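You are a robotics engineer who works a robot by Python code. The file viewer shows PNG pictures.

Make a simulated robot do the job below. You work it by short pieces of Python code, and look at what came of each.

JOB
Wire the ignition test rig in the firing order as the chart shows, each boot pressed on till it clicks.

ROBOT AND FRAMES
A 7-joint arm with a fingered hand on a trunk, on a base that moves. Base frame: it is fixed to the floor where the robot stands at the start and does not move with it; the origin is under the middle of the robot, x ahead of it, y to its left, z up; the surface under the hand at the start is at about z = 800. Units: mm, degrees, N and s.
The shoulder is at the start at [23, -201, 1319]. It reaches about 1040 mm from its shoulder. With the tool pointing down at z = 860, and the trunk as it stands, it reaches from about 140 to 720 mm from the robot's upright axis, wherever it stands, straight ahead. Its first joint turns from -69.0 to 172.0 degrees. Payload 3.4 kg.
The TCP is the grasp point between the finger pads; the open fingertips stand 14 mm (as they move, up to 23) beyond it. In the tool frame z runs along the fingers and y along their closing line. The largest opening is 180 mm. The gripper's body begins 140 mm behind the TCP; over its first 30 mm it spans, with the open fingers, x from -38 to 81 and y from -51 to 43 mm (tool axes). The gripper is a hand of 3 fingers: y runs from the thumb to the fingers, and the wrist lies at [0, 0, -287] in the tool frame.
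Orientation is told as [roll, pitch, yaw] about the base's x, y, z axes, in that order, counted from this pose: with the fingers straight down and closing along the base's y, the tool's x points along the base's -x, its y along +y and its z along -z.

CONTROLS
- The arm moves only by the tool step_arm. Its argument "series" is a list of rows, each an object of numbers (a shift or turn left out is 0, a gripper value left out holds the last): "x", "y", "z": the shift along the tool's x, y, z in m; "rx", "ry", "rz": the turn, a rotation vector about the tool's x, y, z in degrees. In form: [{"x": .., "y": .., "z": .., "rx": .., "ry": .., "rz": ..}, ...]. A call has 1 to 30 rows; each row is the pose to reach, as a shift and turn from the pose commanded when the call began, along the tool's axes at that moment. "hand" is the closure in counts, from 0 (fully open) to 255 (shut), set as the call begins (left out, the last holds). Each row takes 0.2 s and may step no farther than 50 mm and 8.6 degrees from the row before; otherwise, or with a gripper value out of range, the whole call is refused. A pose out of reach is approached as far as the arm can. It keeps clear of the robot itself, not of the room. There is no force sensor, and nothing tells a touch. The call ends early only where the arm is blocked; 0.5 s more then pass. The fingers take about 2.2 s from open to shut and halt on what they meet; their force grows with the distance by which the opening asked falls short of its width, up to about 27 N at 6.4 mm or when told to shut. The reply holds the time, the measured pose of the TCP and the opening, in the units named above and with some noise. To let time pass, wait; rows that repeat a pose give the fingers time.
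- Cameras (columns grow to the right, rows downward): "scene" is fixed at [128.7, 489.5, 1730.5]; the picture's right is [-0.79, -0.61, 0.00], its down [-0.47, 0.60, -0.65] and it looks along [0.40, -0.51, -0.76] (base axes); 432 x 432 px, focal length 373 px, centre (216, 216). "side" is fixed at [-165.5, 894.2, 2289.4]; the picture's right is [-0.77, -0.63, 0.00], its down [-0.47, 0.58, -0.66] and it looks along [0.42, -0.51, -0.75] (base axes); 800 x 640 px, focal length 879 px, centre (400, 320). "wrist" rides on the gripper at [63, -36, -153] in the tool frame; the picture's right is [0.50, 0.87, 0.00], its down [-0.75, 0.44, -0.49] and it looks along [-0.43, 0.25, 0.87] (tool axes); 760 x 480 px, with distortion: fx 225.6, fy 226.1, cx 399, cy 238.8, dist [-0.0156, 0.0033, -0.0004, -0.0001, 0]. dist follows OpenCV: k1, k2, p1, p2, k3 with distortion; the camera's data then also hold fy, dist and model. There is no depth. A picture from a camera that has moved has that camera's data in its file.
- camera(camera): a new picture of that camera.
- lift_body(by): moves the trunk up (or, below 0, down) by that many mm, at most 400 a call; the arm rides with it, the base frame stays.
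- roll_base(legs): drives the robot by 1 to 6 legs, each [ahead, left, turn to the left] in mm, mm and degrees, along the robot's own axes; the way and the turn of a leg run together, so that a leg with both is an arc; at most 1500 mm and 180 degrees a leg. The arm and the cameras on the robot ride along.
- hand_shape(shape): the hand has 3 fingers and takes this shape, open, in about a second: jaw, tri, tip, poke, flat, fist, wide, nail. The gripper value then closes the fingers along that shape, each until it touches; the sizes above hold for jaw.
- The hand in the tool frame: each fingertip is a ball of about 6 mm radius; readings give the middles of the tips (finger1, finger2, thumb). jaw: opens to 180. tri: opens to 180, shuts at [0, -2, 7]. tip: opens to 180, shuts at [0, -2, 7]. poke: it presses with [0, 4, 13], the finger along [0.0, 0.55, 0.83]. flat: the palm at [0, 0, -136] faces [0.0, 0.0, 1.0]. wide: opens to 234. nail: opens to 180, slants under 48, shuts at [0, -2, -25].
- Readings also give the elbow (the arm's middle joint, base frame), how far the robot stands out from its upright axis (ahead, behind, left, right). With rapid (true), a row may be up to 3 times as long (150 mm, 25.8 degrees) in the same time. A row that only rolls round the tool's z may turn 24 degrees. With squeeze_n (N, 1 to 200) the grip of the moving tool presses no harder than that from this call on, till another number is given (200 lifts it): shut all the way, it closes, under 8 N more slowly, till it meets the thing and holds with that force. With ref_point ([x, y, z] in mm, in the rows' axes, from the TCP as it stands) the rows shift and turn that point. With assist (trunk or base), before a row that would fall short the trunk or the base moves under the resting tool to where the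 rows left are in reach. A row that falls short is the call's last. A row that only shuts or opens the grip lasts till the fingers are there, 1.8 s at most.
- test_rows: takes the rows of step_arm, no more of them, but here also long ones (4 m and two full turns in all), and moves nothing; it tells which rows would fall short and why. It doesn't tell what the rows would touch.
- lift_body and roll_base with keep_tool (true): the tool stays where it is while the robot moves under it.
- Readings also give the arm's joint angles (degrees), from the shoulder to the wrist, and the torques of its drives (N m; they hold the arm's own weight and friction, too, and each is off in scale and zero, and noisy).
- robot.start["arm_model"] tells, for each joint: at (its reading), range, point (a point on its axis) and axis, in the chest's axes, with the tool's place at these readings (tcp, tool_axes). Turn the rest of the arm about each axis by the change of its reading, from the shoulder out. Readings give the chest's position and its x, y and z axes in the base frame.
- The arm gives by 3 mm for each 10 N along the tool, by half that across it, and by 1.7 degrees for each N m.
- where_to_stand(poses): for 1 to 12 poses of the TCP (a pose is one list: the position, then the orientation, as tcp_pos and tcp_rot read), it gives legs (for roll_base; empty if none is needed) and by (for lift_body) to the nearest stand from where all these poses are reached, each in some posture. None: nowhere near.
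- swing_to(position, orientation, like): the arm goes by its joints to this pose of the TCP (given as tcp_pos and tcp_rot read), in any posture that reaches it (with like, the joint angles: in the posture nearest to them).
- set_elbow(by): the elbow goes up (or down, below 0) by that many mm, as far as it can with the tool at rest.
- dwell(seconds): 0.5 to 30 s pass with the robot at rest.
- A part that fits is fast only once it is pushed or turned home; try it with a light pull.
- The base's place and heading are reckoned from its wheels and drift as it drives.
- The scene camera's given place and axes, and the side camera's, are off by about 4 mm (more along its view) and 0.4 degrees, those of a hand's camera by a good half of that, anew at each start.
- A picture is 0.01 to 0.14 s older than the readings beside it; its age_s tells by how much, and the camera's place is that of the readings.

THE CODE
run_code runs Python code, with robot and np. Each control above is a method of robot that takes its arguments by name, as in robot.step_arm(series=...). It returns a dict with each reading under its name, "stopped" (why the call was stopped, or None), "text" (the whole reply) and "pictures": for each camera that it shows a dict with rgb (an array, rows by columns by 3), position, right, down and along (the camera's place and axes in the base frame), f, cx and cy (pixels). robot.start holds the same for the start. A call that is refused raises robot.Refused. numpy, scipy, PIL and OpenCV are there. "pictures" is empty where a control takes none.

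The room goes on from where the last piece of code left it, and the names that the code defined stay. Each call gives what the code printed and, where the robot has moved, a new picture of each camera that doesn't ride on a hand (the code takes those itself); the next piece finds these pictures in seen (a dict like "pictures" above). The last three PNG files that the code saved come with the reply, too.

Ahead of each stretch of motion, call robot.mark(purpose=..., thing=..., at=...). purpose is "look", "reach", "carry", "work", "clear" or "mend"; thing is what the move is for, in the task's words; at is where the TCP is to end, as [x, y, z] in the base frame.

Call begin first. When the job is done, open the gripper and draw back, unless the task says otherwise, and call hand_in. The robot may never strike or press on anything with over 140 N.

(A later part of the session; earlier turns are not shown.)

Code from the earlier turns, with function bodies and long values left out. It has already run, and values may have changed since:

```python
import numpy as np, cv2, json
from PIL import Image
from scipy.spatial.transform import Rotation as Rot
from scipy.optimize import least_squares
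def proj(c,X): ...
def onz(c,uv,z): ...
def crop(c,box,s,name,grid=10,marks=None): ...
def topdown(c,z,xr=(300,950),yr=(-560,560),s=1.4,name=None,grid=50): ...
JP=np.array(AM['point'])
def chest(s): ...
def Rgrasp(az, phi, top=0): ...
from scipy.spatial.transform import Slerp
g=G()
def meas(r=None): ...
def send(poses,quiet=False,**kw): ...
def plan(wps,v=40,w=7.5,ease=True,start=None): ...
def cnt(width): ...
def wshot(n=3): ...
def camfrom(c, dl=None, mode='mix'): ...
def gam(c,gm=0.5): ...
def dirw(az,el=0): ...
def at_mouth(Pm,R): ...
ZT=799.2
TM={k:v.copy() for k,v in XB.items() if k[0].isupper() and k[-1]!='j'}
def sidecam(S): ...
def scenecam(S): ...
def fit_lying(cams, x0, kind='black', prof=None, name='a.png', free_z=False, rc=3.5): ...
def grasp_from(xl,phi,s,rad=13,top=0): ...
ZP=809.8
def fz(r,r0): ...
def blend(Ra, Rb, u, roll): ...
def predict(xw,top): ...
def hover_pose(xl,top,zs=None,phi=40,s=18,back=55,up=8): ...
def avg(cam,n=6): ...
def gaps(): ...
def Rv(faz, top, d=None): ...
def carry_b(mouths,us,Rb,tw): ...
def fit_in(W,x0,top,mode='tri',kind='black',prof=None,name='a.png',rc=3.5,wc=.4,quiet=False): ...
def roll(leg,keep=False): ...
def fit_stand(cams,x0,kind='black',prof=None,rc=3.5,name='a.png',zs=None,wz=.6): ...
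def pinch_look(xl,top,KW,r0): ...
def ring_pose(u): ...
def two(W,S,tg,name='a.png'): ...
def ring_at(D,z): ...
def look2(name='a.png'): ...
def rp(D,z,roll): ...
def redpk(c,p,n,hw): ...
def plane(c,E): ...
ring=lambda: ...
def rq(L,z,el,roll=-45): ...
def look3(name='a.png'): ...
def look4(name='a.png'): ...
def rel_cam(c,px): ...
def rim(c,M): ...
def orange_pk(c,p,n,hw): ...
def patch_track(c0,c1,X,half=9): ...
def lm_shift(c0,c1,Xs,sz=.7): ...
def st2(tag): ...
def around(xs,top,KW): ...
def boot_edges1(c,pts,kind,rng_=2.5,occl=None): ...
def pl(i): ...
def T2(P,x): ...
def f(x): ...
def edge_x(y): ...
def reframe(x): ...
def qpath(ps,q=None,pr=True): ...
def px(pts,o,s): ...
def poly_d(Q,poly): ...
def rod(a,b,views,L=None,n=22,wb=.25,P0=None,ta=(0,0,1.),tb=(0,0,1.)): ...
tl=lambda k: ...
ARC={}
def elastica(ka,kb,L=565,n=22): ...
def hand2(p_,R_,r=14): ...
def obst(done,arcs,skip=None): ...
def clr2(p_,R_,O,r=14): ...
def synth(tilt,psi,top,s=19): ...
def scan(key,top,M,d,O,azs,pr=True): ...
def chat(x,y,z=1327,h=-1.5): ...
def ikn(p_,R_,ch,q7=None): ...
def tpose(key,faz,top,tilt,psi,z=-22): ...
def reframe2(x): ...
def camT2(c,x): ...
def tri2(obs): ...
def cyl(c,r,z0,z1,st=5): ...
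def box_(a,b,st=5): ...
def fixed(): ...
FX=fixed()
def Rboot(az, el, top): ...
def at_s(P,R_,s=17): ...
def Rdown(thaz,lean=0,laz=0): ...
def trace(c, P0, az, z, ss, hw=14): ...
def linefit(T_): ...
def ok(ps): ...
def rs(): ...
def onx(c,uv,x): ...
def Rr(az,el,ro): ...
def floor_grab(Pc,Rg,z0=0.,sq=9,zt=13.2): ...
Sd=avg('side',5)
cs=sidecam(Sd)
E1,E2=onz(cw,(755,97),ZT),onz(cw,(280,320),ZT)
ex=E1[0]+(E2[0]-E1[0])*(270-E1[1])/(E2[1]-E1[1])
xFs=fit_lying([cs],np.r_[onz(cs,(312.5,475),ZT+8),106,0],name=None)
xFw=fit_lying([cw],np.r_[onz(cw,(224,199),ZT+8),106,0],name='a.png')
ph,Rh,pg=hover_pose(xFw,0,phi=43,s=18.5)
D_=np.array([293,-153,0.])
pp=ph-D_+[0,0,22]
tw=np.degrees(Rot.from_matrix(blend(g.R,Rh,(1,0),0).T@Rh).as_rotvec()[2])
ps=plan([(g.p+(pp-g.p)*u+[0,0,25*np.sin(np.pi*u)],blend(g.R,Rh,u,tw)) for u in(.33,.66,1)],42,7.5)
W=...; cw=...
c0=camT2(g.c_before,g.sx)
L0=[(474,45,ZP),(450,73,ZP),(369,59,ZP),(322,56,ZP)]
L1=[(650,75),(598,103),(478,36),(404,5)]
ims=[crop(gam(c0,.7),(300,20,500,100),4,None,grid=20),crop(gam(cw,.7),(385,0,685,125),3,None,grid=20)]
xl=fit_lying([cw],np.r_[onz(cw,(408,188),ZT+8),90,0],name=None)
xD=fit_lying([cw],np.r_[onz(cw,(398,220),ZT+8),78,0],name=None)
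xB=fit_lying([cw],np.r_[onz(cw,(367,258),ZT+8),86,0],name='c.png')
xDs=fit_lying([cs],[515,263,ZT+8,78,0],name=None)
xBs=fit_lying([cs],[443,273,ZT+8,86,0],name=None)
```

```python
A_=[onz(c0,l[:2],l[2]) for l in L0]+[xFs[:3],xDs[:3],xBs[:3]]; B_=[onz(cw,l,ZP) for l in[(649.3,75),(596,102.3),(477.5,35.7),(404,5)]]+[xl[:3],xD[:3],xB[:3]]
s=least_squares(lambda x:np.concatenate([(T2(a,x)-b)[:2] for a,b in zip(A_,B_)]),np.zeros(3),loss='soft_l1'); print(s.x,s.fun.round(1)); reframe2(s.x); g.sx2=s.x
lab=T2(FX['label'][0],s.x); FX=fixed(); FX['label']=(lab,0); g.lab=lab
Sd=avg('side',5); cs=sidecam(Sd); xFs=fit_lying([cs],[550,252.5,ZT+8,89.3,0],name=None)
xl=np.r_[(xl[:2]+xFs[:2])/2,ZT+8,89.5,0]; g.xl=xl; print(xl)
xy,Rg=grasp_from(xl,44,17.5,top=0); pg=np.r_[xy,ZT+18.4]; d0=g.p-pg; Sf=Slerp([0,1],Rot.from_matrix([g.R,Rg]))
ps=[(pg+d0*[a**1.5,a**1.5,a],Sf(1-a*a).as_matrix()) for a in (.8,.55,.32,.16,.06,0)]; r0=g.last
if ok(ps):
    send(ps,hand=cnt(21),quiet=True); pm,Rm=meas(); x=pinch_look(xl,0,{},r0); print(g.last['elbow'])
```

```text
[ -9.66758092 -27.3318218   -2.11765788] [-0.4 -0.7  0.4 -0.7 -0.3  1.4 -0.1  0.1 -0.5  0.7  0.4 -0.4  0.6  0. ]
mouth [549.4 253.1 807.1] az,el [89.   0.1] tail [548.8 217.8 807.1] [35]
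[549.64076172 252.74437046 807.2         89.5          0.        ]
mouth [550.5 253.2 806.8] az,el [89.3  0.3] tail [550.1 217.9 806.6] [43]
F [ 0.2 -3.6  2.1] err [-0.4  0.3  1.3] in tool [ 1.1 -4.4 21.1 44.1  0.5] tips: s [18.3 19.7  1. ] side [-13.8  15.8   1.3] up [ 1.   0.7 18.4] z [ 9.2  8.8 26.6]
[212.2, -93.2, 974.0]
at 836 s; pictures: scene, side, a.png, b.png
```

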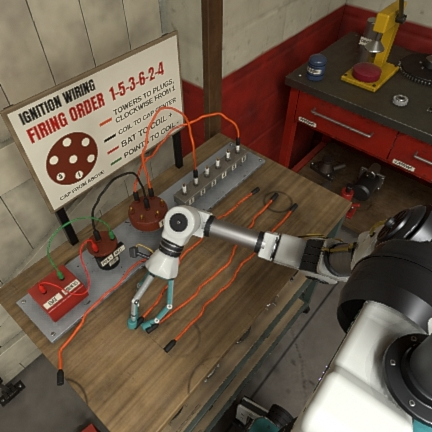

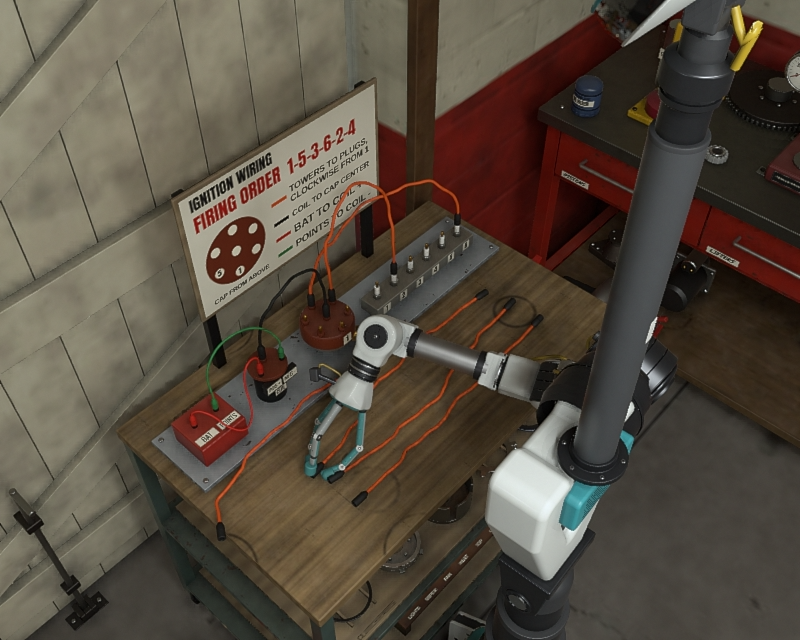

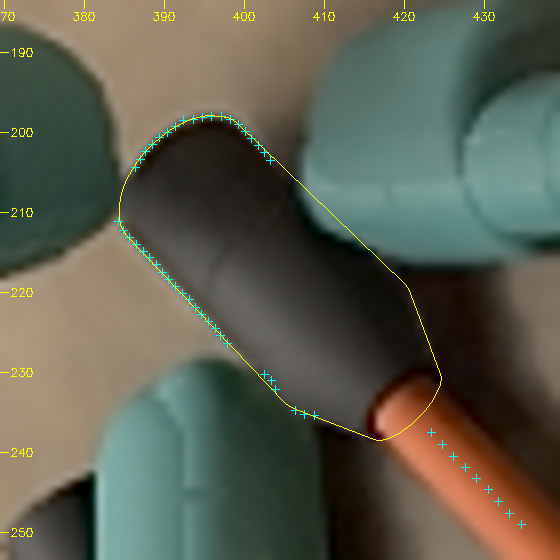

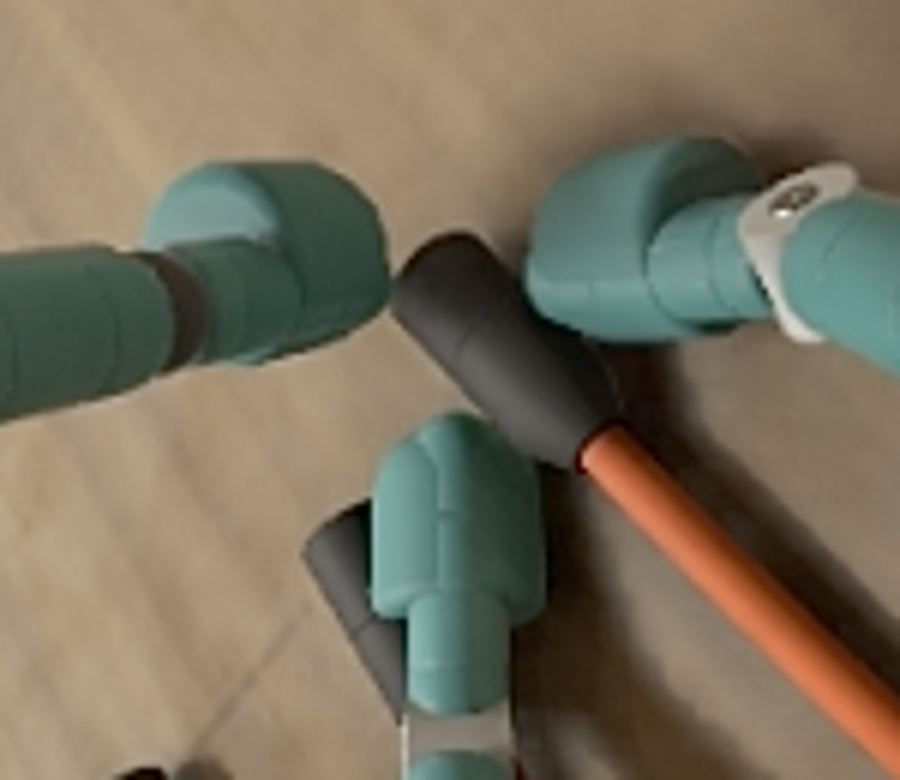

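```python
def close_pinch(x,top,w=10,zs=None):
    pg,Rg=g.p.copy(),g.R; r1=g.last
    send([(pg-[0,0,z],Rg) for z in (.5,1,1.5,2,2.3,2.5)],hand=cnt(w),squeeze_n=3,quiet=True)
    pm,Rm=meas(); print('err',(pm-g.p).round(1),'F',fz(g.last,r1).round(1),'w',g.last['gripper_width'],'tips z',[round(float((pm+Rm@np.array(t))[2]-ZT),1) for t in g.last['fingertips']])
    W=wshot(2); g.top=top; g.Wp=W; fit_in(W,predict(x,top),top,'pinch',name='a.png'); return W
W=close_pinch(x,0); cw=camfrom(W); Sd=avg('side',4); cs=sidecam(Sd)
Tw=trace(cw,[495,170,0],76,5.5,np.arange(-70,41,8)); print(Tw.round(1))
Ts=trace(cs,[495,170,0],76,5.5,np.arange(-70,41,8)); print(Ts.round(1))
crop(gam(W,.7),(340,180,560,420),4,'b.png',grid=0,marks=proj(cw,Tw[:,:3]));
```

```text
err [-0.1 -0.1  0.8] F [-0.4  0.9  0.6] w 15.3 tips z [8.9, 8.3, 21.8]
mouth [-0.87 -7.13 20.2 ] pitch,yaw [45.7 -0.2] n 36 6 rms 0.19 s [17.2 17.7  6.8] dist [13.1 12.9 14.2] under [-7. -5.]
[]
[]
Traceback (most recent call last):
  File "code400", line 9, in <module>
    crop(gam(W,.7),(340,180,560,420),4,'b.png',grid=0,marks=proj(cw,Tw[:,:3]));
                                                            ~~~~^^^^^^^^^^^^^
  File "code2", line 22, in proj
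    o=cv2.projectPoints(Y.reshape(-1,1,3),np.zeros(3),np.zeros(3),Kc(c),d)[0][:,0]
      ~~~~~~~~~~~~~~~~~~~~~~~~~~~~~~~~~~~~~~~~~~~~~~~~~~~~~~~~~~~~~~~~~~~~~~~^^^^^
TypeError: 'NoneType' object is not subscriptable
at 838 s; pictures: scene, side, a.png
```

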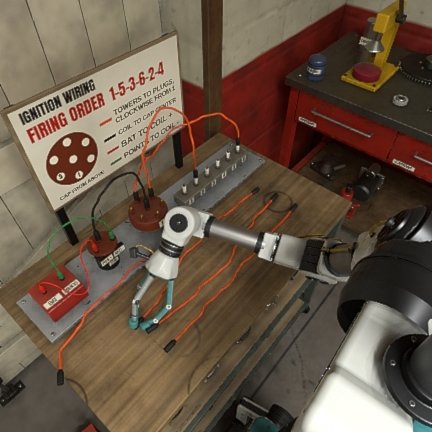

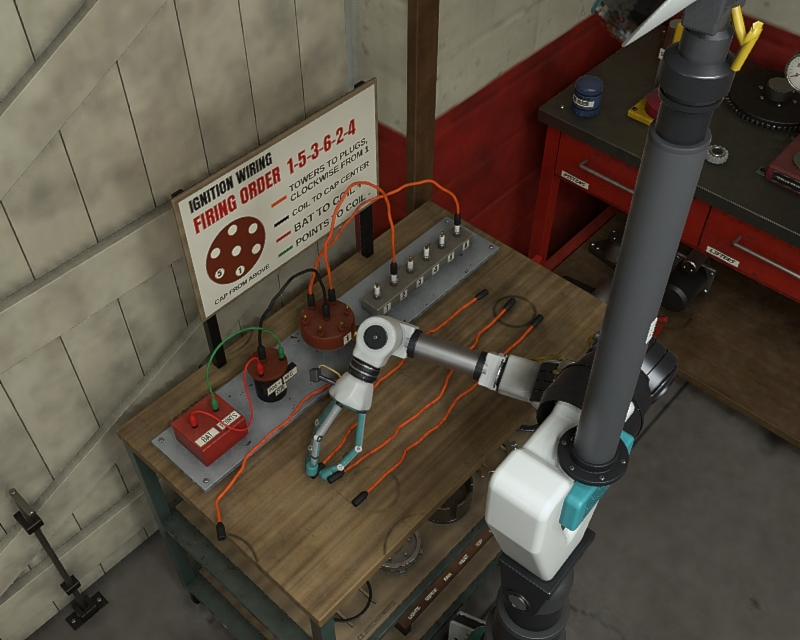

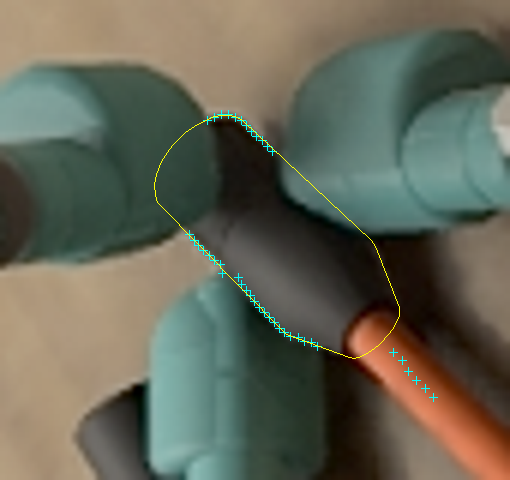

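```python
Tw=trace(cw,[495,170,0],76,ZT+5.5,np.arange(-70,41,8)); print(Tw.round(1))
Ts=trace(cs,[495,170,0],76,ZT+5.5,np.arange(-70,41,8)); print(Ts.round(1)); print(cw['position'].round())
crop(gam(W,.7),(340,180,560,420),4,'b.png',grid=0,marks=proj(cw,Tw[:,:3]));
```

```text
[[482.2 101.1 804.7   8.5 -70. ]
 [482.9 109.1 804.7   8.  -62. ]
 [484.1 117.1 804.7   7.5 -54. ]
 [486.2 124.8 804.7   7.2 -46. ]
 [488.6 132.4 804.7   8.2 -38. ]
 [491.  140.1 804.7   7.8 -30. ]
 [493.4 147.7 804.7   7.8 -22. ]
 [495.6 155.4 804.7   7.8 -14. ]
 [497.6 163.2 804.7   7.2  -6. ]
 [499.  171.1 804.7   6.8   2. ]
 [500.6 178.9 804.7   6.   10. ]
 [501.9 186.8 804.7   8.2  18. ]
 [504.4 194.4 804.7   5.5  26. ]]
[[477.8 102.1 804.7  10.  -70. ]
 [479.2 110.1 804.7   9.8 -62. ]
 [481.  117.8 804.7  10.5 -54. ]
 [483.3 125.5 804.7  10.2 -46. ]
 [485.4 133.2 804.7  10.2 -38. ]
 [487.9 140.9 804.7  10.2 -30. ]
 [490.4 148.5 804.7  10.  -22. ]
 [492.1 156.3 804.7  10.5 -14. ]
 [494.2 164.  804.7  10.8  -6. ]
 [495.7 171.9 804.7  10.5   2. ]
 [497.2 179.8 804.7  11.   10. ]
 [499.  187.6 804.7  10.8  18. ]
 [501.5 195.2 804.7  11.5  26. ]
 [502.7 203.1 804.7  10.   34. ]]
[611. 148. 944.]
at 838 s; pictures: b.png
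```

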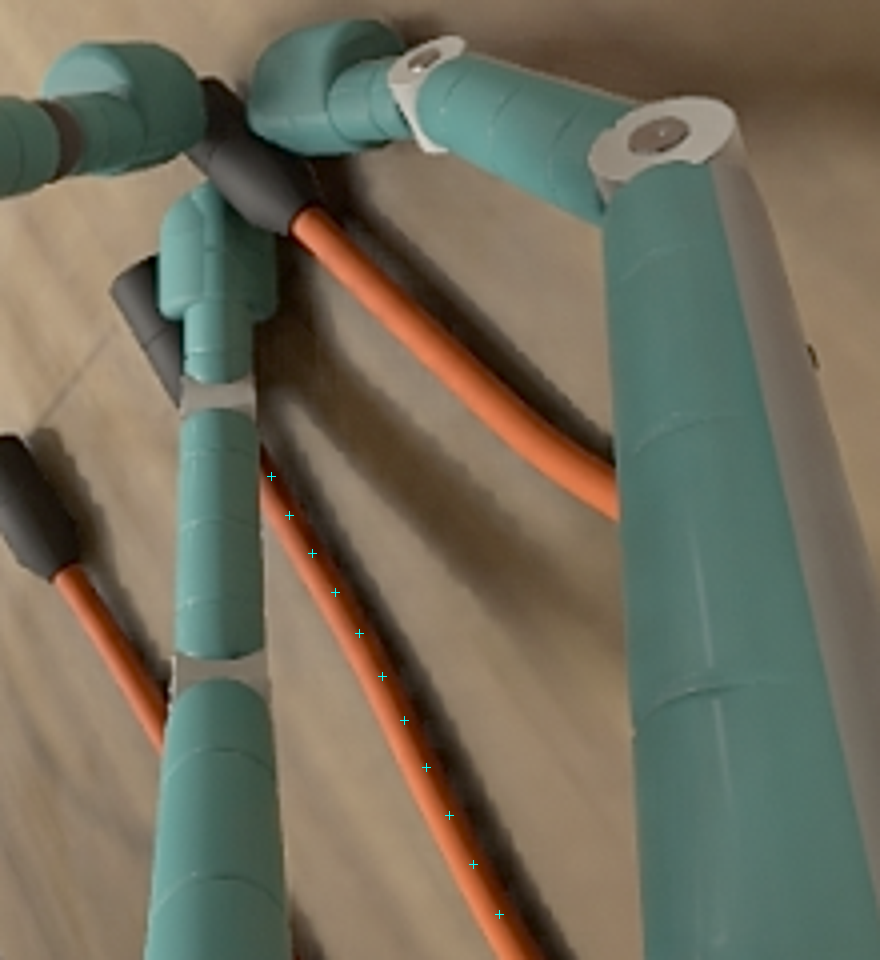

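```python
Pc=np.array([493.6,155,ZT+15]); azc=75.5; P0=g.p+g.R@(g.M-g.d*17)
robot.mark(purpose="carry",thing="orange plug lead: boot for tower 3",at=[757,12,930])
ps=[(g.p+[0,0,1.5],g.R),(g.p+[0,0,4.5],g.R)]
ps+=plan([at_s(P0+[0,-4,18],Rboot(89,0,0)),at_s(P0*.5+Pc*.5+[4,-5,22],Rboot(82,0,0)),at_s(Pc+[0,0,7],Rboot(azc,0,0))],18,5,start=ps[-1])
def pre_seat(Pc,azc,top,zc=3.5):
    W=wshot(3); g.We=W; fit_in(W,g.bx,top,'pinch',name='a.png'); cw=camfrom(W); T_=trace(cw,Pc,azc,ZT+zc,np.arange(-64,49,6),12); P=(W['tp']+W['cp'])/2+W['tR']@(g.M-g.d*17); n=dirw(azc+90)
    print('boot',P.round(1),'dir',(W['tR']@g.d).round(3),'w',g.last['gripper_width'],'err',(W['tp']-W['cp']).round(1)); print('cable s,side,width',[(int(t[4]),round(float((t[:3]-P)@n),1),float(t[3])) for t in T_])
    crop(gam(W,.7),(330,130,520,320),5,'b.png',grid=0,marks=proj(cw,T_[:,:3]) if len(T_) else None); return P,T_
if ok(ps):
    send(ps,squeeze_n=4,quiet=True); P,T_=pre_seat(Pc,azc,0)
```

```text
mouth [-1.84 -6.15 22.46] pitch,yaw [45.1 -0.8] n 39 6 rms 0.15 s [20.2 19.2  8.4] dist [12.1 11.9 15.3] under [-12. -14.]
boot [492.6 156.  819.8] dir [ 0.236  0.972 -0.011] w 17.1 err [-0.8 -0.2  1.4]
cable s,side,width [(-64, 0.3, 12.5), (-58, 1.3, 13.5), (-52, 2.2, 13.75), (-46, 3.2, 14.75), (-34, 2.6, 12.5), (-28, 3.3, 12.5), (-22, 3.2, 12.75), (26, -2.9, 6.5), (38, -1.8, 4.75), (44, -1.2, 5.5)]
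at 841 s; pictures: scene, side, a.png, b.png
```

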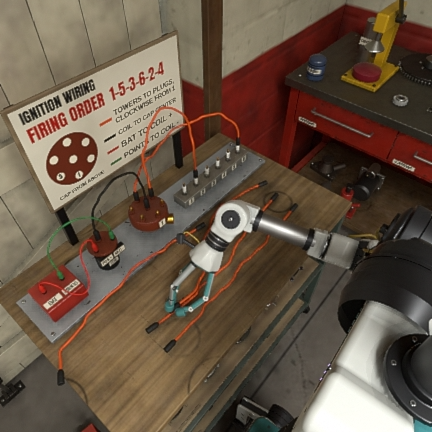

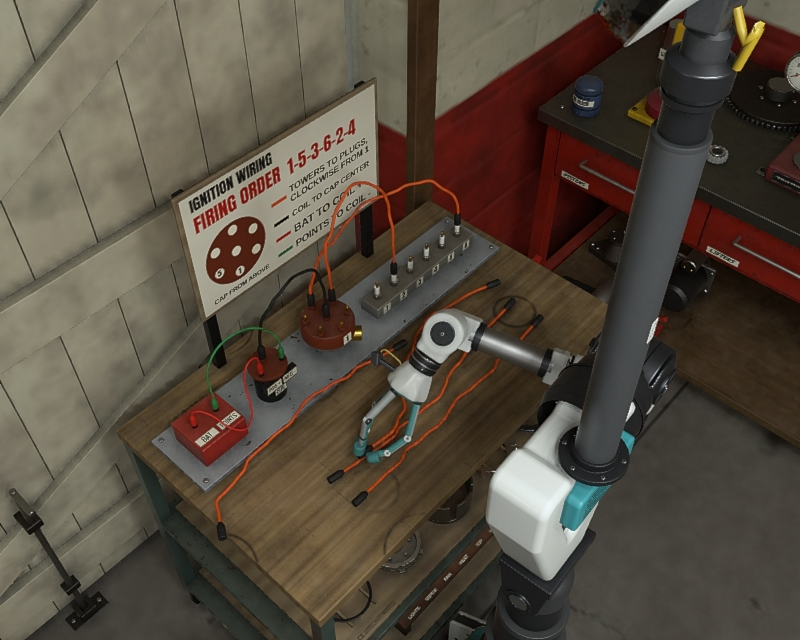

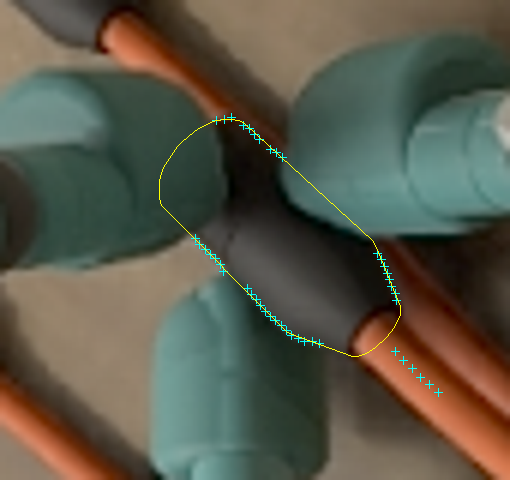

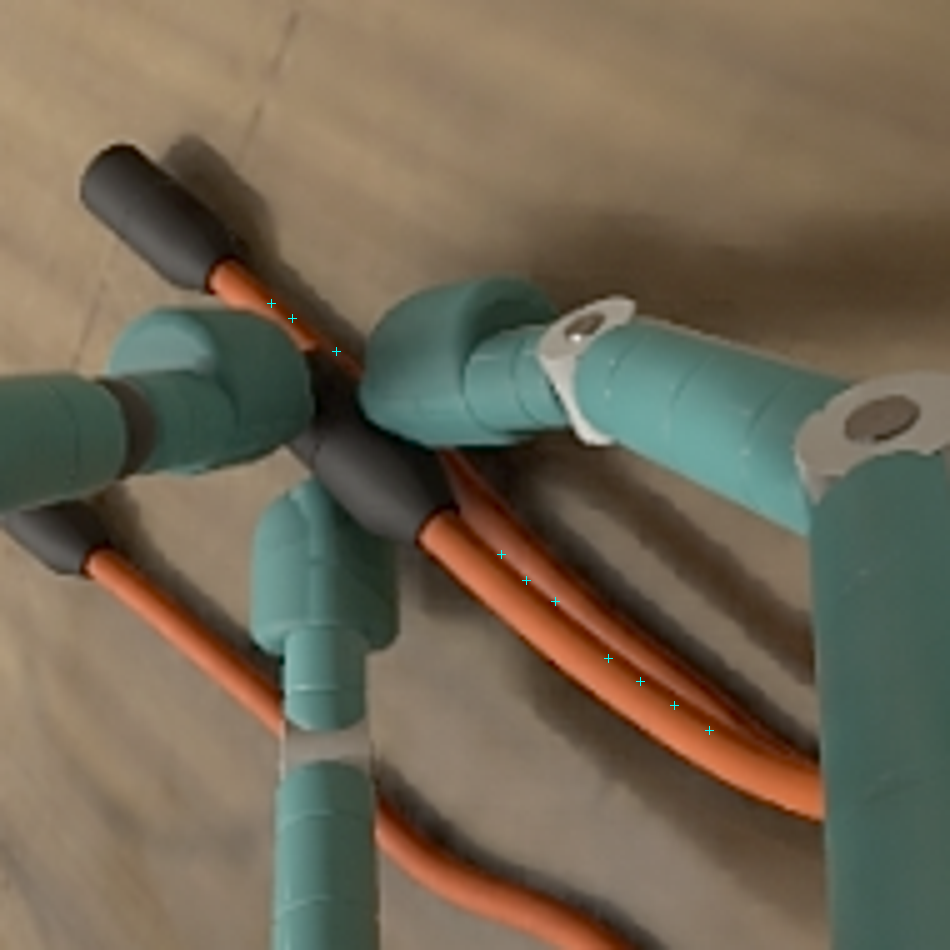

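```python
def cable_seat(P,Pa,azc,top,phi=34,w=19,s0=16.5,over=.4):
    # P: measured place of the boot's point s=17; Pa: where it is to rest
    off=(g.p+g.R@(g.M-g.d*17))-P; m=dirw(azc); R1=Rboot(azc,0,top); R1=blend(g.R,R1,.7,0); Rp=Rgrasp(azc,phi,top); Sf=Slerp([0,1],Rot.from_matrix([R1,Rp]))
    p1=at_s(Pa+off,R1)[0]; c1=p1+R1[:,2]*7; cf=Pa+off+m*(17-s0)-[0,0,over]
    send([((g.p+p1*2)/3+[0,0,.5],R1),(p1,R1)],quiet=True); r0=g.last
    send([(c1+(cf-c1)*a-Sf(u).as_matrix()[:,2]*7,Sf(u).as_matrix()) for a,u in ((.15,0),(.4,.15),(.65,.45),(.85,.75),(1,1),(1,1))],hand=cnt(w),quiet=True)
    pm,Rm=meas(); print('seat F',fz(g.last,r0).round(1),'err',(pm-g.p).round(1),'w',g.last['gripper_width'],'tipz',((pm+np.array(g.last['fingertips'])@Rm.T)[:,2]-ZT).round(1))
    W=wshot(2); g.Ws=W; fit_in(W,predict(np.r_[Pa+m*17,azc,0],top),top,'pinch',name='a.png'); print('boot z',(pm+Rm@(g.M-g.d*17))[2]-ZT,'dir',(Rm@g.d).round(2),'gaps',gaps())
    crop(gam(W,.7),(330,130,520,320),5,'b.png',grid=0)
cable_seat(P,np.array([493.6,156,ZT+15]),azc,0)
```

```text
seat F [0.7 0.1 3.3] err [-0.8 -1.6  0.3] w 19.1 tipz [ 8.2  8.3 25.4]
mouth [-1.38 -8.21 20.72] pitch,yaw [34.3 -3.3] n 37 6 rms 0.19 s [20.3 18.3  9.7] dist [14.1 13.9 12.2] under [25. 16.]
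boot z 13.228166285492307 dir [0.2  0.98 0.01] gaps [139. 111. 110.]
at 843 s; pictures: scene, side, a.png, b.png
```

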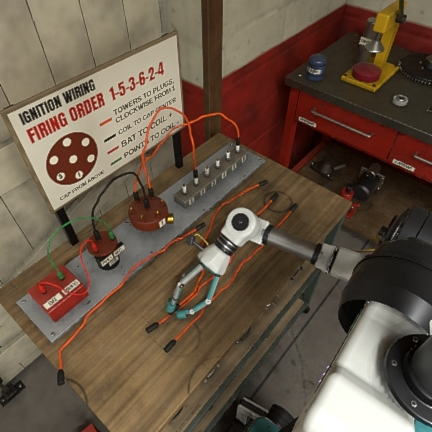

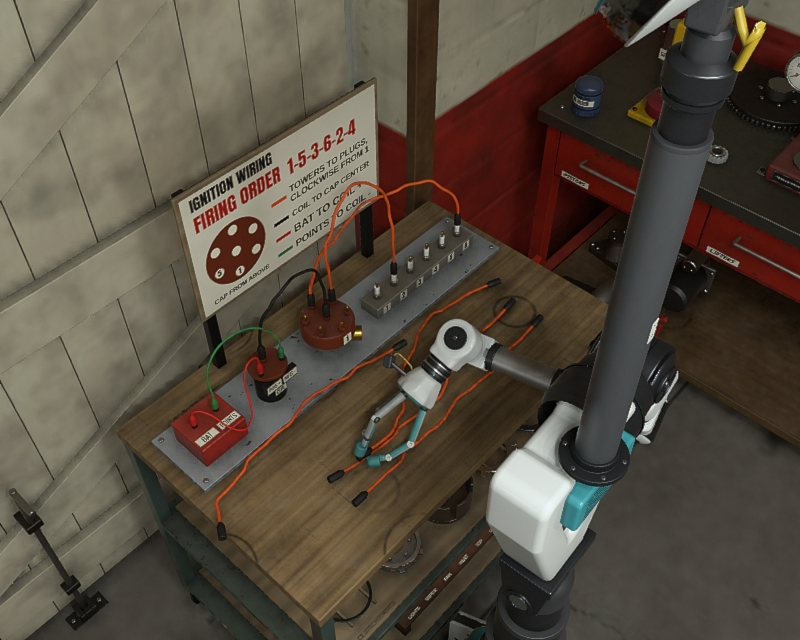

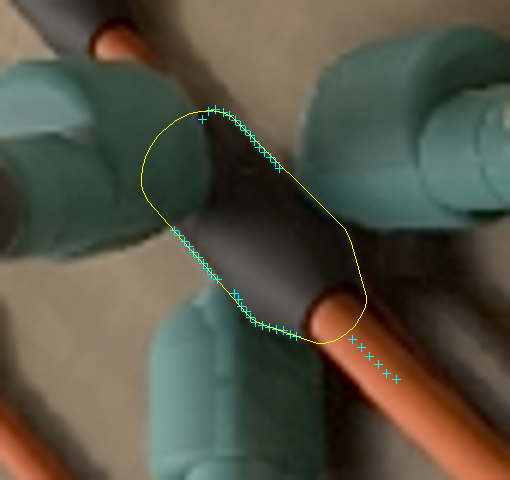

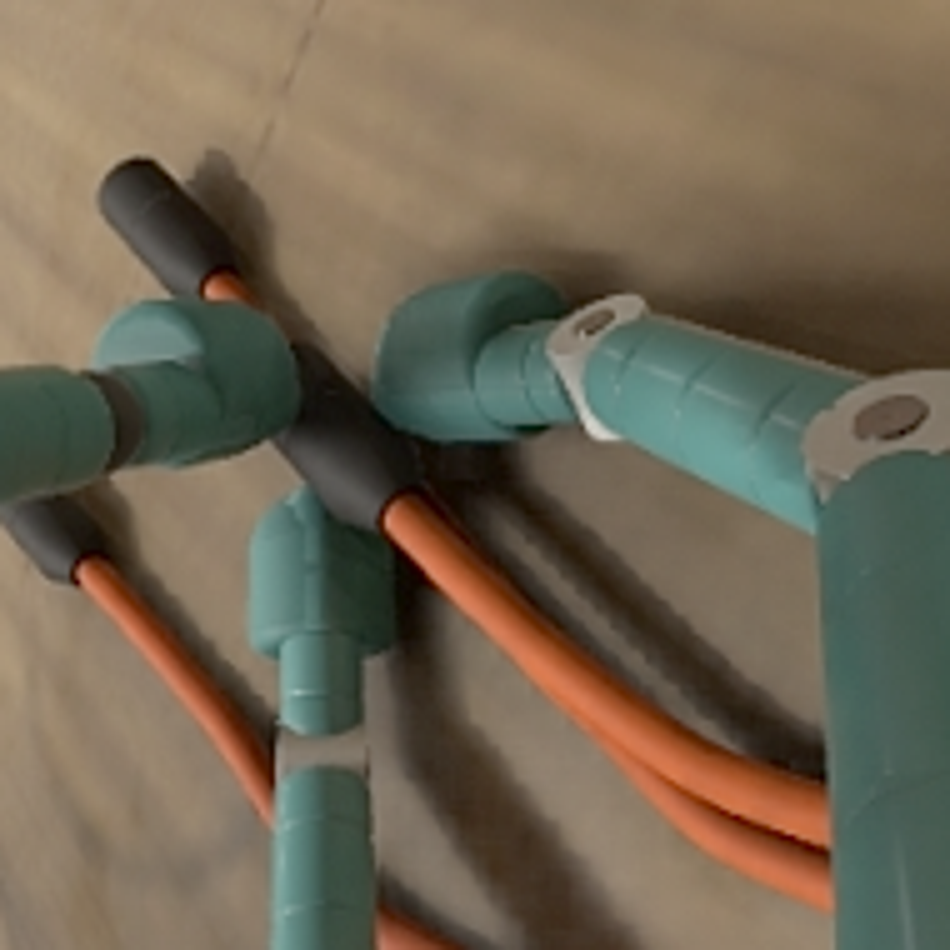

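```python
def shut_lift(top,up=(3,8,16,28),sq=8):
    pf,Rp=g.p.copy(),g.R
    send([(pf,Rp),(pf+[0,0,.5],Rp),(pf+[0,0,1.2],Rp)],hand=255,squeeze_n=sq,quiet=True); print('shut w',g.last['gripper_width'])
    send([(pf+[0,0,z],Rp) for z in up],quiet=True)
    W=wshot(3); x0=g.bx.copy(); x0[3:]*=.9; fit_in(W,x0+[0,0,.5,0,0],top,'tri',name='a.png'); gp=gaps(); print('w',g.last['gripper_width'],g.last['fingertips'],'gaps',gp); return gp.max()<148
print(shut_lift(0))
```

```text
shut w 16.0
mouth [-2.51 -8.47 20.67] pitch,yaw [28.8 -7.6] n 41 6 rms 0.16 s [21.  18.2 10.4] dist [12.4 12.2 12.5] under [43. 14.]
w 16.1 [[11.0, 6.2, 6.6], [-10.8, 5.9, 6.3], [-0.4, -14.5, 5.7]] gaps [123. 121. 116.]
True
at 846 s; pictures: scene, side, a.png
```

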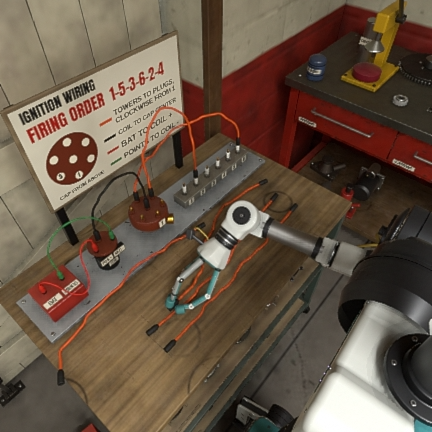

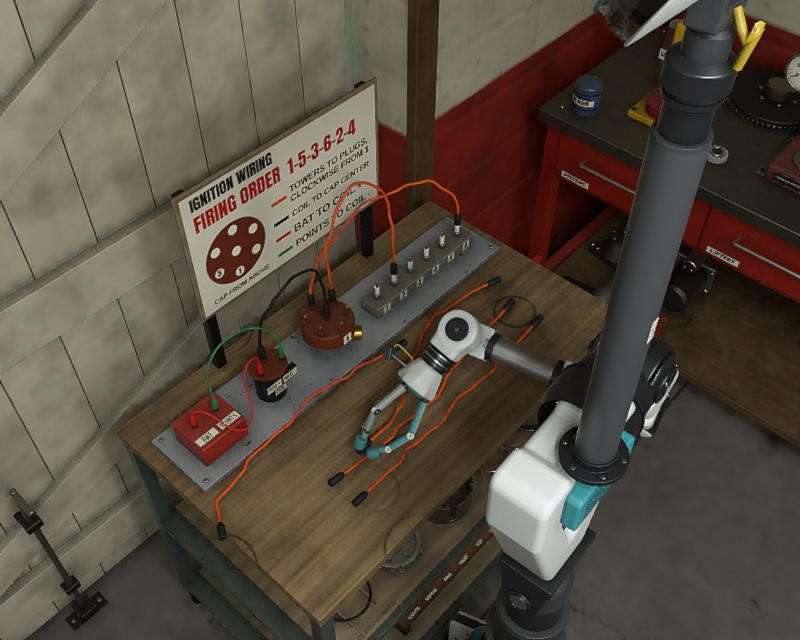

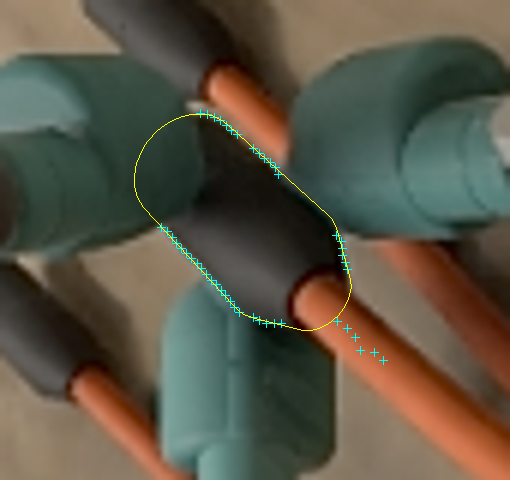

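```python
O={**obst(g.done,ARC,'T3')}; ch=chest(g.last); sh=ch[0]+ch[1]@JP[1]; print(sh.round(),TM['T3'].round(1))
for az in(70,80,90,100,110):
    R_=Rv(az,0); p_=TM['T3']+[0,0,-11.3]-R_@g.M; z=R_[:,2]; wr=p_-[0,0,11]-287*z
    print(az,'lean',round(np.degrees(np.arctan2(-z[1],-z[0]))),'reach',np.linalg.norm(wr-sh).round(),clr2(p_,R_,O)[:4])
print(ARC['K'].round().astype(int).tolist())
```

```text
[  69.   58. 1301.] [757.1   9.4 918.7]
70 lean 88 reach 713.0 [(-20.3, 'aK', 'p', 1062), (12.2, 'T6', '1', 937), (15.6, 'T5', '2', 916), (16.0, 'aC', '1', 942)]
80 lean 98 reach 688.0 [(-27.9, 'aK', 'p', 1064), (14.6, 'CC', '2', 934), (15.2, 'T6', '1', 937), (15.7, 'aG', 't', 983)]
90 lean 108 reach 664.0 [(-26.8, 'aK', 'p', 1068), (10.3, 'CC', '2', 937), (10.5, 'aG', 't', 966), (15.8, 'CN', 't', 941)]
100 lean 118 reach 640.0 [(-19.4, 'aK', 'p', 1072), (5.7, 'CC', '2', 937), (11.8, 'aG', 't', 962), (14.9, 'CN', 't', 941)]
110 lean 128 reach 618.0 [(-10.8, 'aK', 'p', 1074), (1.6, 'CC', '2', 937), (21.9, 'aG', 't', 958), (22.2, 'CN', 't', 941)]
[[730, -28, 943], [730, -28, 969], [731, -27, 995], [733, -22, 1020], [734, -14, 1045], [736, 2, 1065], [737, 25, 1076], [739, 50, 1080], [739, 75, 1073], [743, 97, 1060], [749, 114, 1042], [755, 127, 1021], [759, 135, 997], [760, 139, 972], [761, 140, 946]]
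at 846 s; pictures: none, as the robot has not moved
```

```python
Rb=Rv(66,0); tw=np.degrees(Rot.from_matrix(blend(g.R,Rb,(1,0),0).T@Rb).as_rotvec()[2]); print(tw)
T=TM['T3']; mouths=[[530,150,900],[590,105,1010],[665,72,1100],[738,66,1128],[773,60,1088],[771,40,1025]]
wp=carry_b(mouths,(.12,.35,.62,.88,1,1),Rb,tw); ps=plan(wp,30,6.5); print(len(ps)); qpath(ps+[at_mouth(T-[0,0,23],Rb)])
print([min(clr2(p_,R_,O)[0] for p_,R_ in ps[i:i+3]) for i in range(0,len(ps),3)])
robot.mark(purpose="carry",thing="orange plug lead: boot for tower 3",at=list(at_mouth(T+[0,0,20],Rb)[0].round()))
if ok(ps+[at_mouth(T-[0,0,23],Rb)]):
    send(ps); W=wshot(2); Image.fromarray(gam(W,.8)['rgb']).save('b.png'); fit_in(W,g.bx,0,'tri',name='a.png'); print(gaps())
```

```text
4.602649766296514
21
[[   2   33   -8   99  -96   74  -73    0]
 [  17   38  -12  103 -103   85  -55    0]
 [  37   38  -18  100 -107  100  -44    0]
 [  60   35  -31   90 -112  113  -39    0]
 [  86   30  -60   70 -109  113  -40    0]
 [  98   11  -79   39 -115  113  -51    0]
 [  94    0  -84   20 -123  105  -57    0]
 [  82    7  -86   28 -124   96  -50    0]] [  82    7  -86   28 -124   96  -50    0]
[(136.2, 'T1', '1', 916), (121.0, 'aK', 'p', 1076), (91.8, 'aK', '1', 1076), (61.2, 'aK', '1', 1079), (53.6, 'aK', '1', 1079), (14.0, 'aK', '2', 1078), (-7.6, 'aK', '2', 1078)]
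STOPPED t: 850.4
tcp_pos: [775.4, 53.0, 1072.7]
tcp_rot: [28.6, 7.8, 160.0]
gripper_width: 14.4
shape: tri
fingertips: [[8.4, 5.4, 7.4], [-13.1, 7.1, 7.1], [0.1, -10.7, 5.2]]
joint angles: [95.4, 0.1, -92.1, 20.9, -114.4, 104.4, -55.1]
joint torques: [33.59, -0.58, 4.94, 1.33, 0.46, -0.01, 0.08]
elbow: [451.6, 64.2, 1333.9]
joints allow a turn about the tool's z of: [230.0, -110.0]
trunk travel left (down, up): [-409.0, 133.0]
robot x, y, heading: [55.6, 259.2, -3.3]
stands out: [831.0, 282.0, 261.0, 269.0]
chest position: [64.8, 256.2, 1302.4]
chest axes: [[0.9981, -0.0599, -0.0165], [0.06, 0.9982, 0.0023], [0.0163, -0.0033, 0.9999]]
stopped in row 21: the arm was blocked; the commanded pose is now the measured one
t 850.4 pos [ 775.4   53.  1072.7] err [ 4.  10.5 25.4] rot [ 0.1 -0.2 -0.1] w 14.4 stop stopped in row 21: the arm was blocked; the commanded pose is now the measured one
  q [95.4, 0.1, -92.1, 20.9, -114.4, 104.4, -55.1] tau [33.59, -0.58, 4.94, 1.33, 0.46, -0.01, 0.08] elbow [451.6, 64.2, 1333.9] tips [[8.4, 5.4, 7.4], [-13.1, 7.1, 7.1], [0.1, -10.7, 5.2]] chest [64.8, 256.2, 1302.4]
mouth [-6.46 -9.93 25.11] pitch,yaw [33.4 -9.7] n 27 6 rms 0.23 s [25.4 22.9 17.1] dist [11.2 11.5 12.2] under [30.  8.]
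[142. 130.  88.]
at 851 s; pictures: scene, side, b.png, a.png
```

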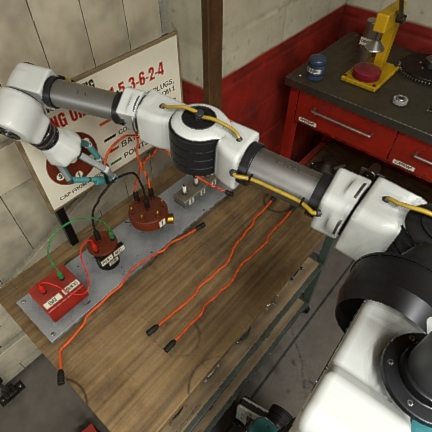

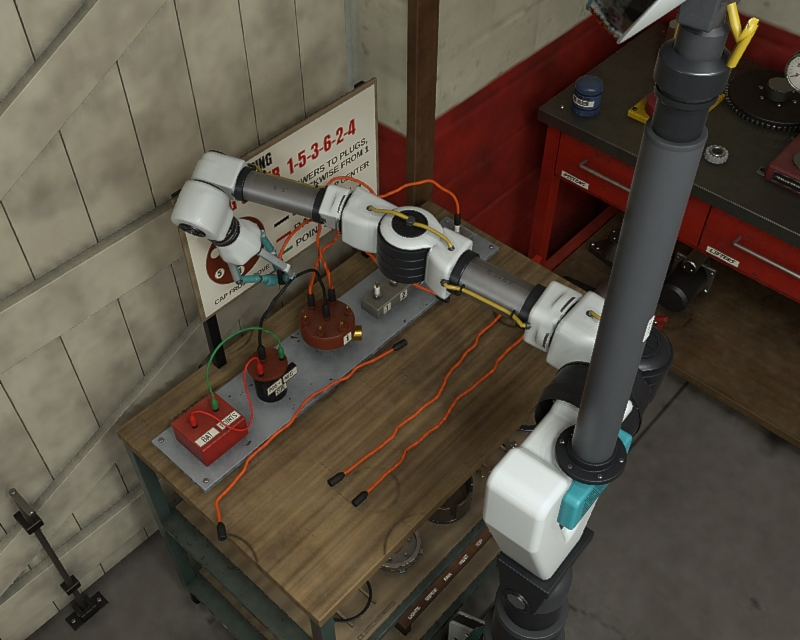

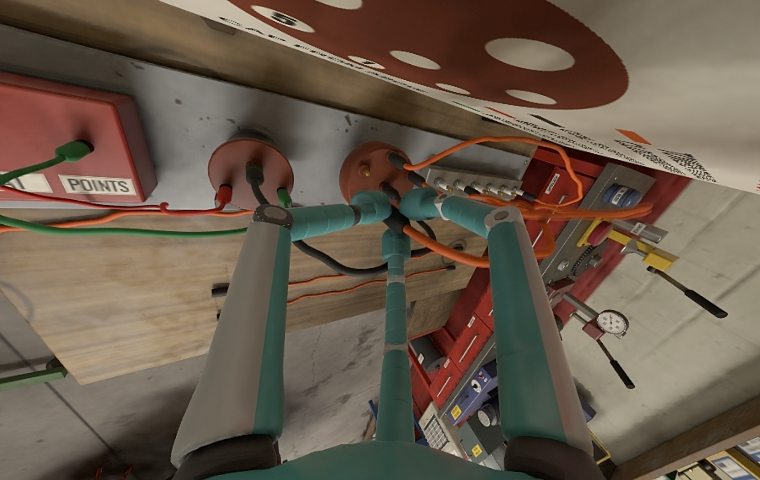

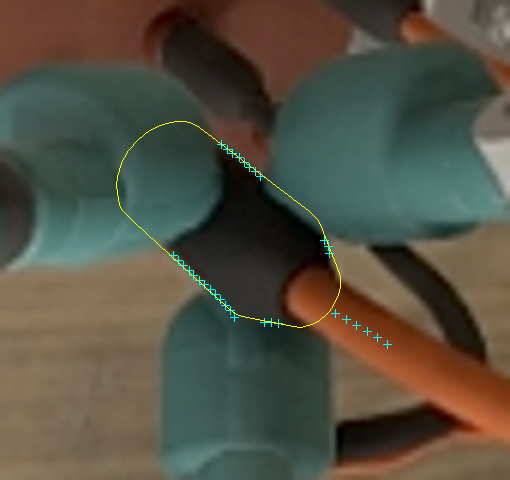

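```python
W=rs(); W=wshot(4); cw=camfrom(W); Sd=avg('side',4); cs=sidecam(Sd); Sc=avg('scene',4); cc=scenecam(Sc); g.Wb=W
c00=sidecam(g.Sd)
crop(gam(Sd,.8),(150,120,350,330),5,'a.png',grid=20); crop(gam(Sc,.8),(0,50,150,220),6,'b.png',grid=20); crop(gam(c00,.8),(160,60,400,340),4,'c.png',grid=20)
print(cw['position'].round(), (meas()[0]-287*meas()[1][:,2]).round(), (np.abs(Sd['rgb'].astype(int)-g.Sd['rgb']).max(2)[70:150,300:385]>40).sum())
```

```text
[ 853.  133. 1197.] [ 790.  194. 1322.] 0
at 857 s; pictures: a.png, b.png, c.png
```

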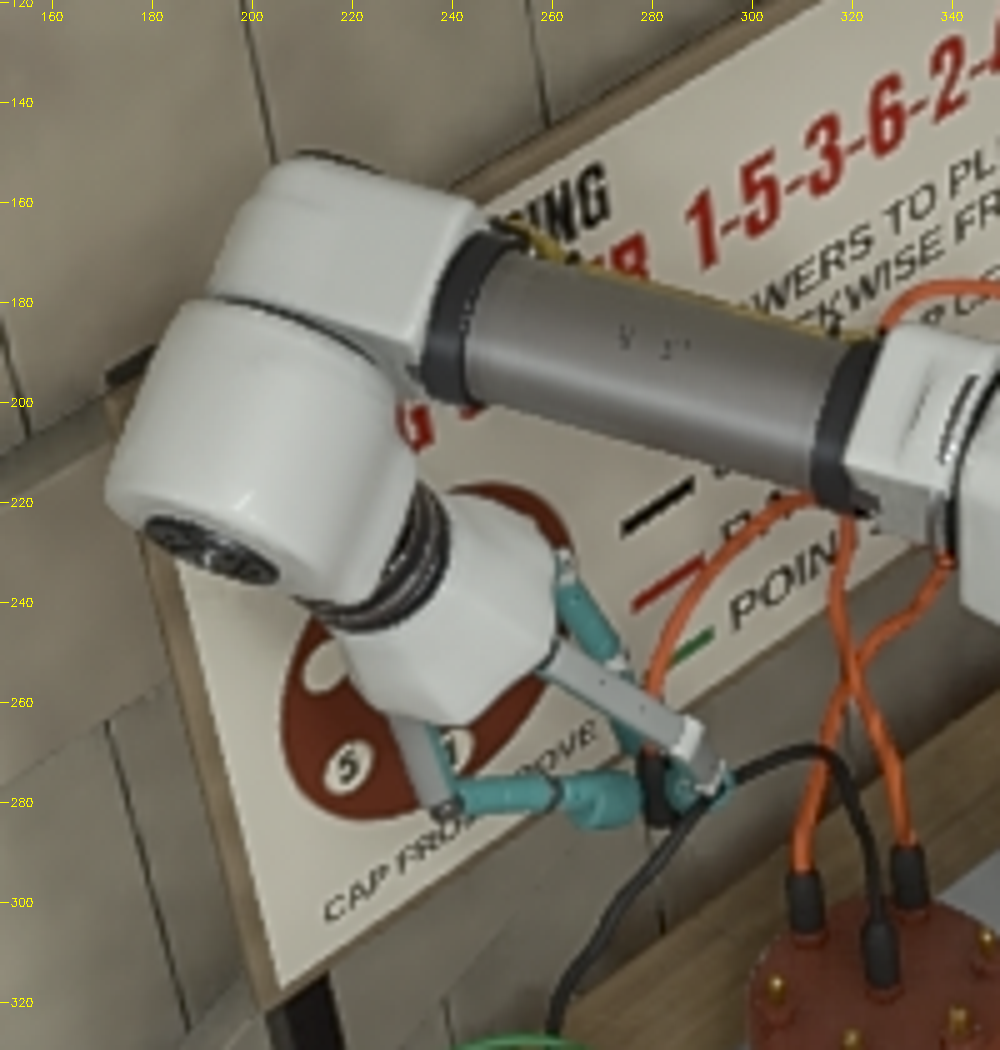

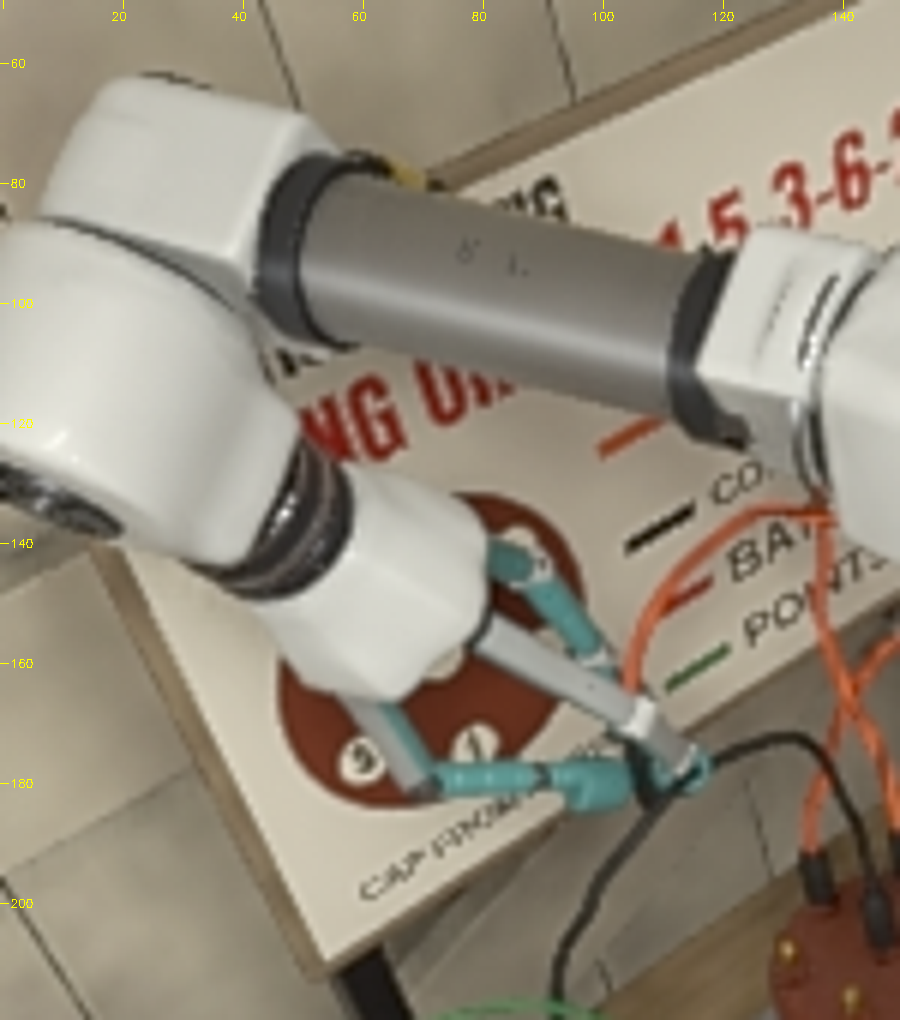

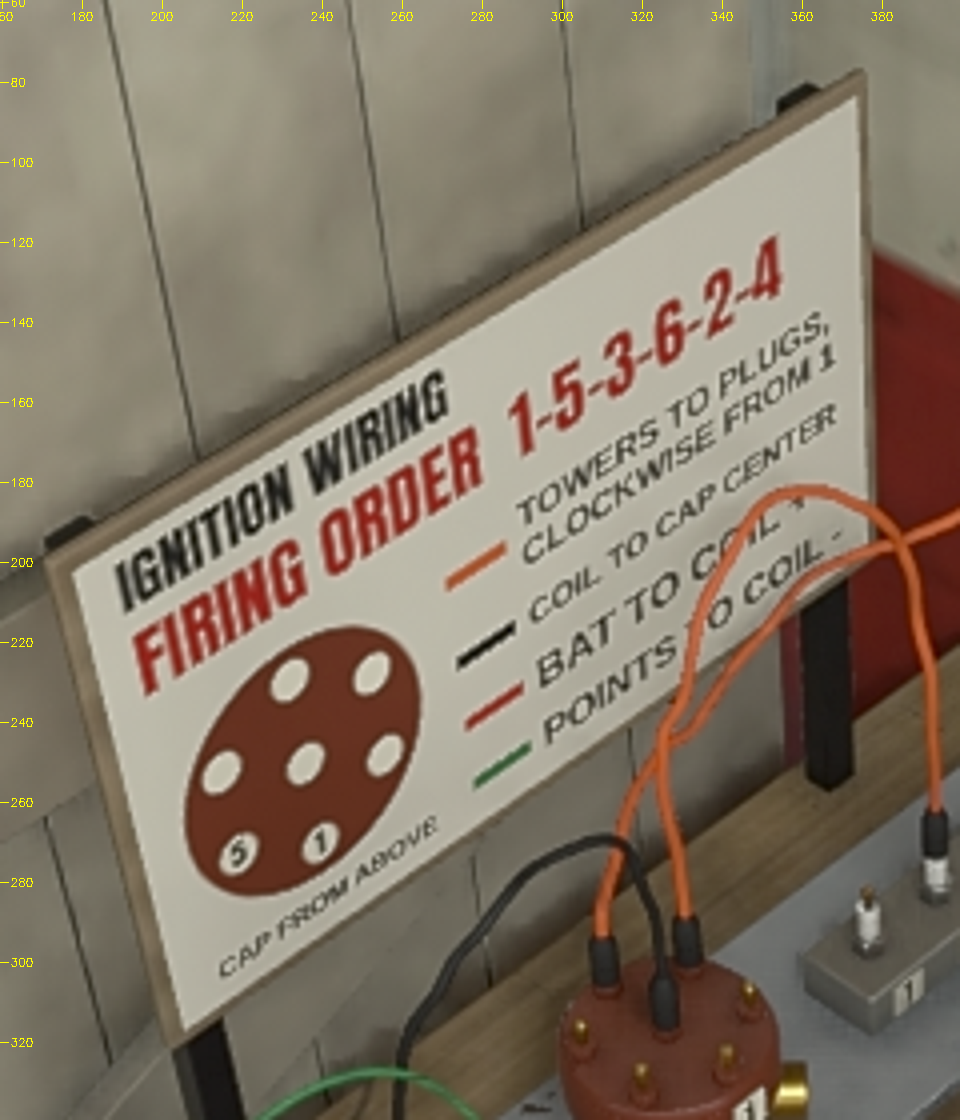

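```python
for a,b in(((238,853),(275,17)),((320,843),(367,63)),((305,763),(413,60)),((289,678),(530,54)),((371,673),(530,98)),((385,755),(455,89))):
    print(tri2([(c00,px(a,(160,60),4)),(cw,b)]))
print(g.last['stands out'],g.last['joint torques'])
crop(gam(W,.7),(355,180,440,260),11,'a.png',grid=10); print(g.last['fingertips'],g.last['gripper_width'])
Image.fromarray(gam(W,.7)['rgb']).save('b.png')
```

```text
(array([ 871.1,  120.4, 1069.6]), np.float64(1.8))
(array([ 866.3,   68.9, 1038. ]), np.float64(0.3))
(array([ 866.4,   69.9, 1092.3]), np.float64(0.9))
(array([ 867.2,   67.2, 1146.8]), np.float64(0.7))
(array([ 860.8,   20.9, 1119.7]), np.float64(0.5))
(array([ 861.3,   19.7, 1065. ]), np.float64(0.2))
[831.0, 282.0, 261.0, 269.0] [33.59, -0.58, 4.94, 1.33, 0.46, -0.01, 0.08]
[[8.4, 5.4, 7.4], [-13.1, 7.1, 7.1], [0.1, -10.7, 5.2]] 14.4
at 857 s; pictures: a.png, b.png
```

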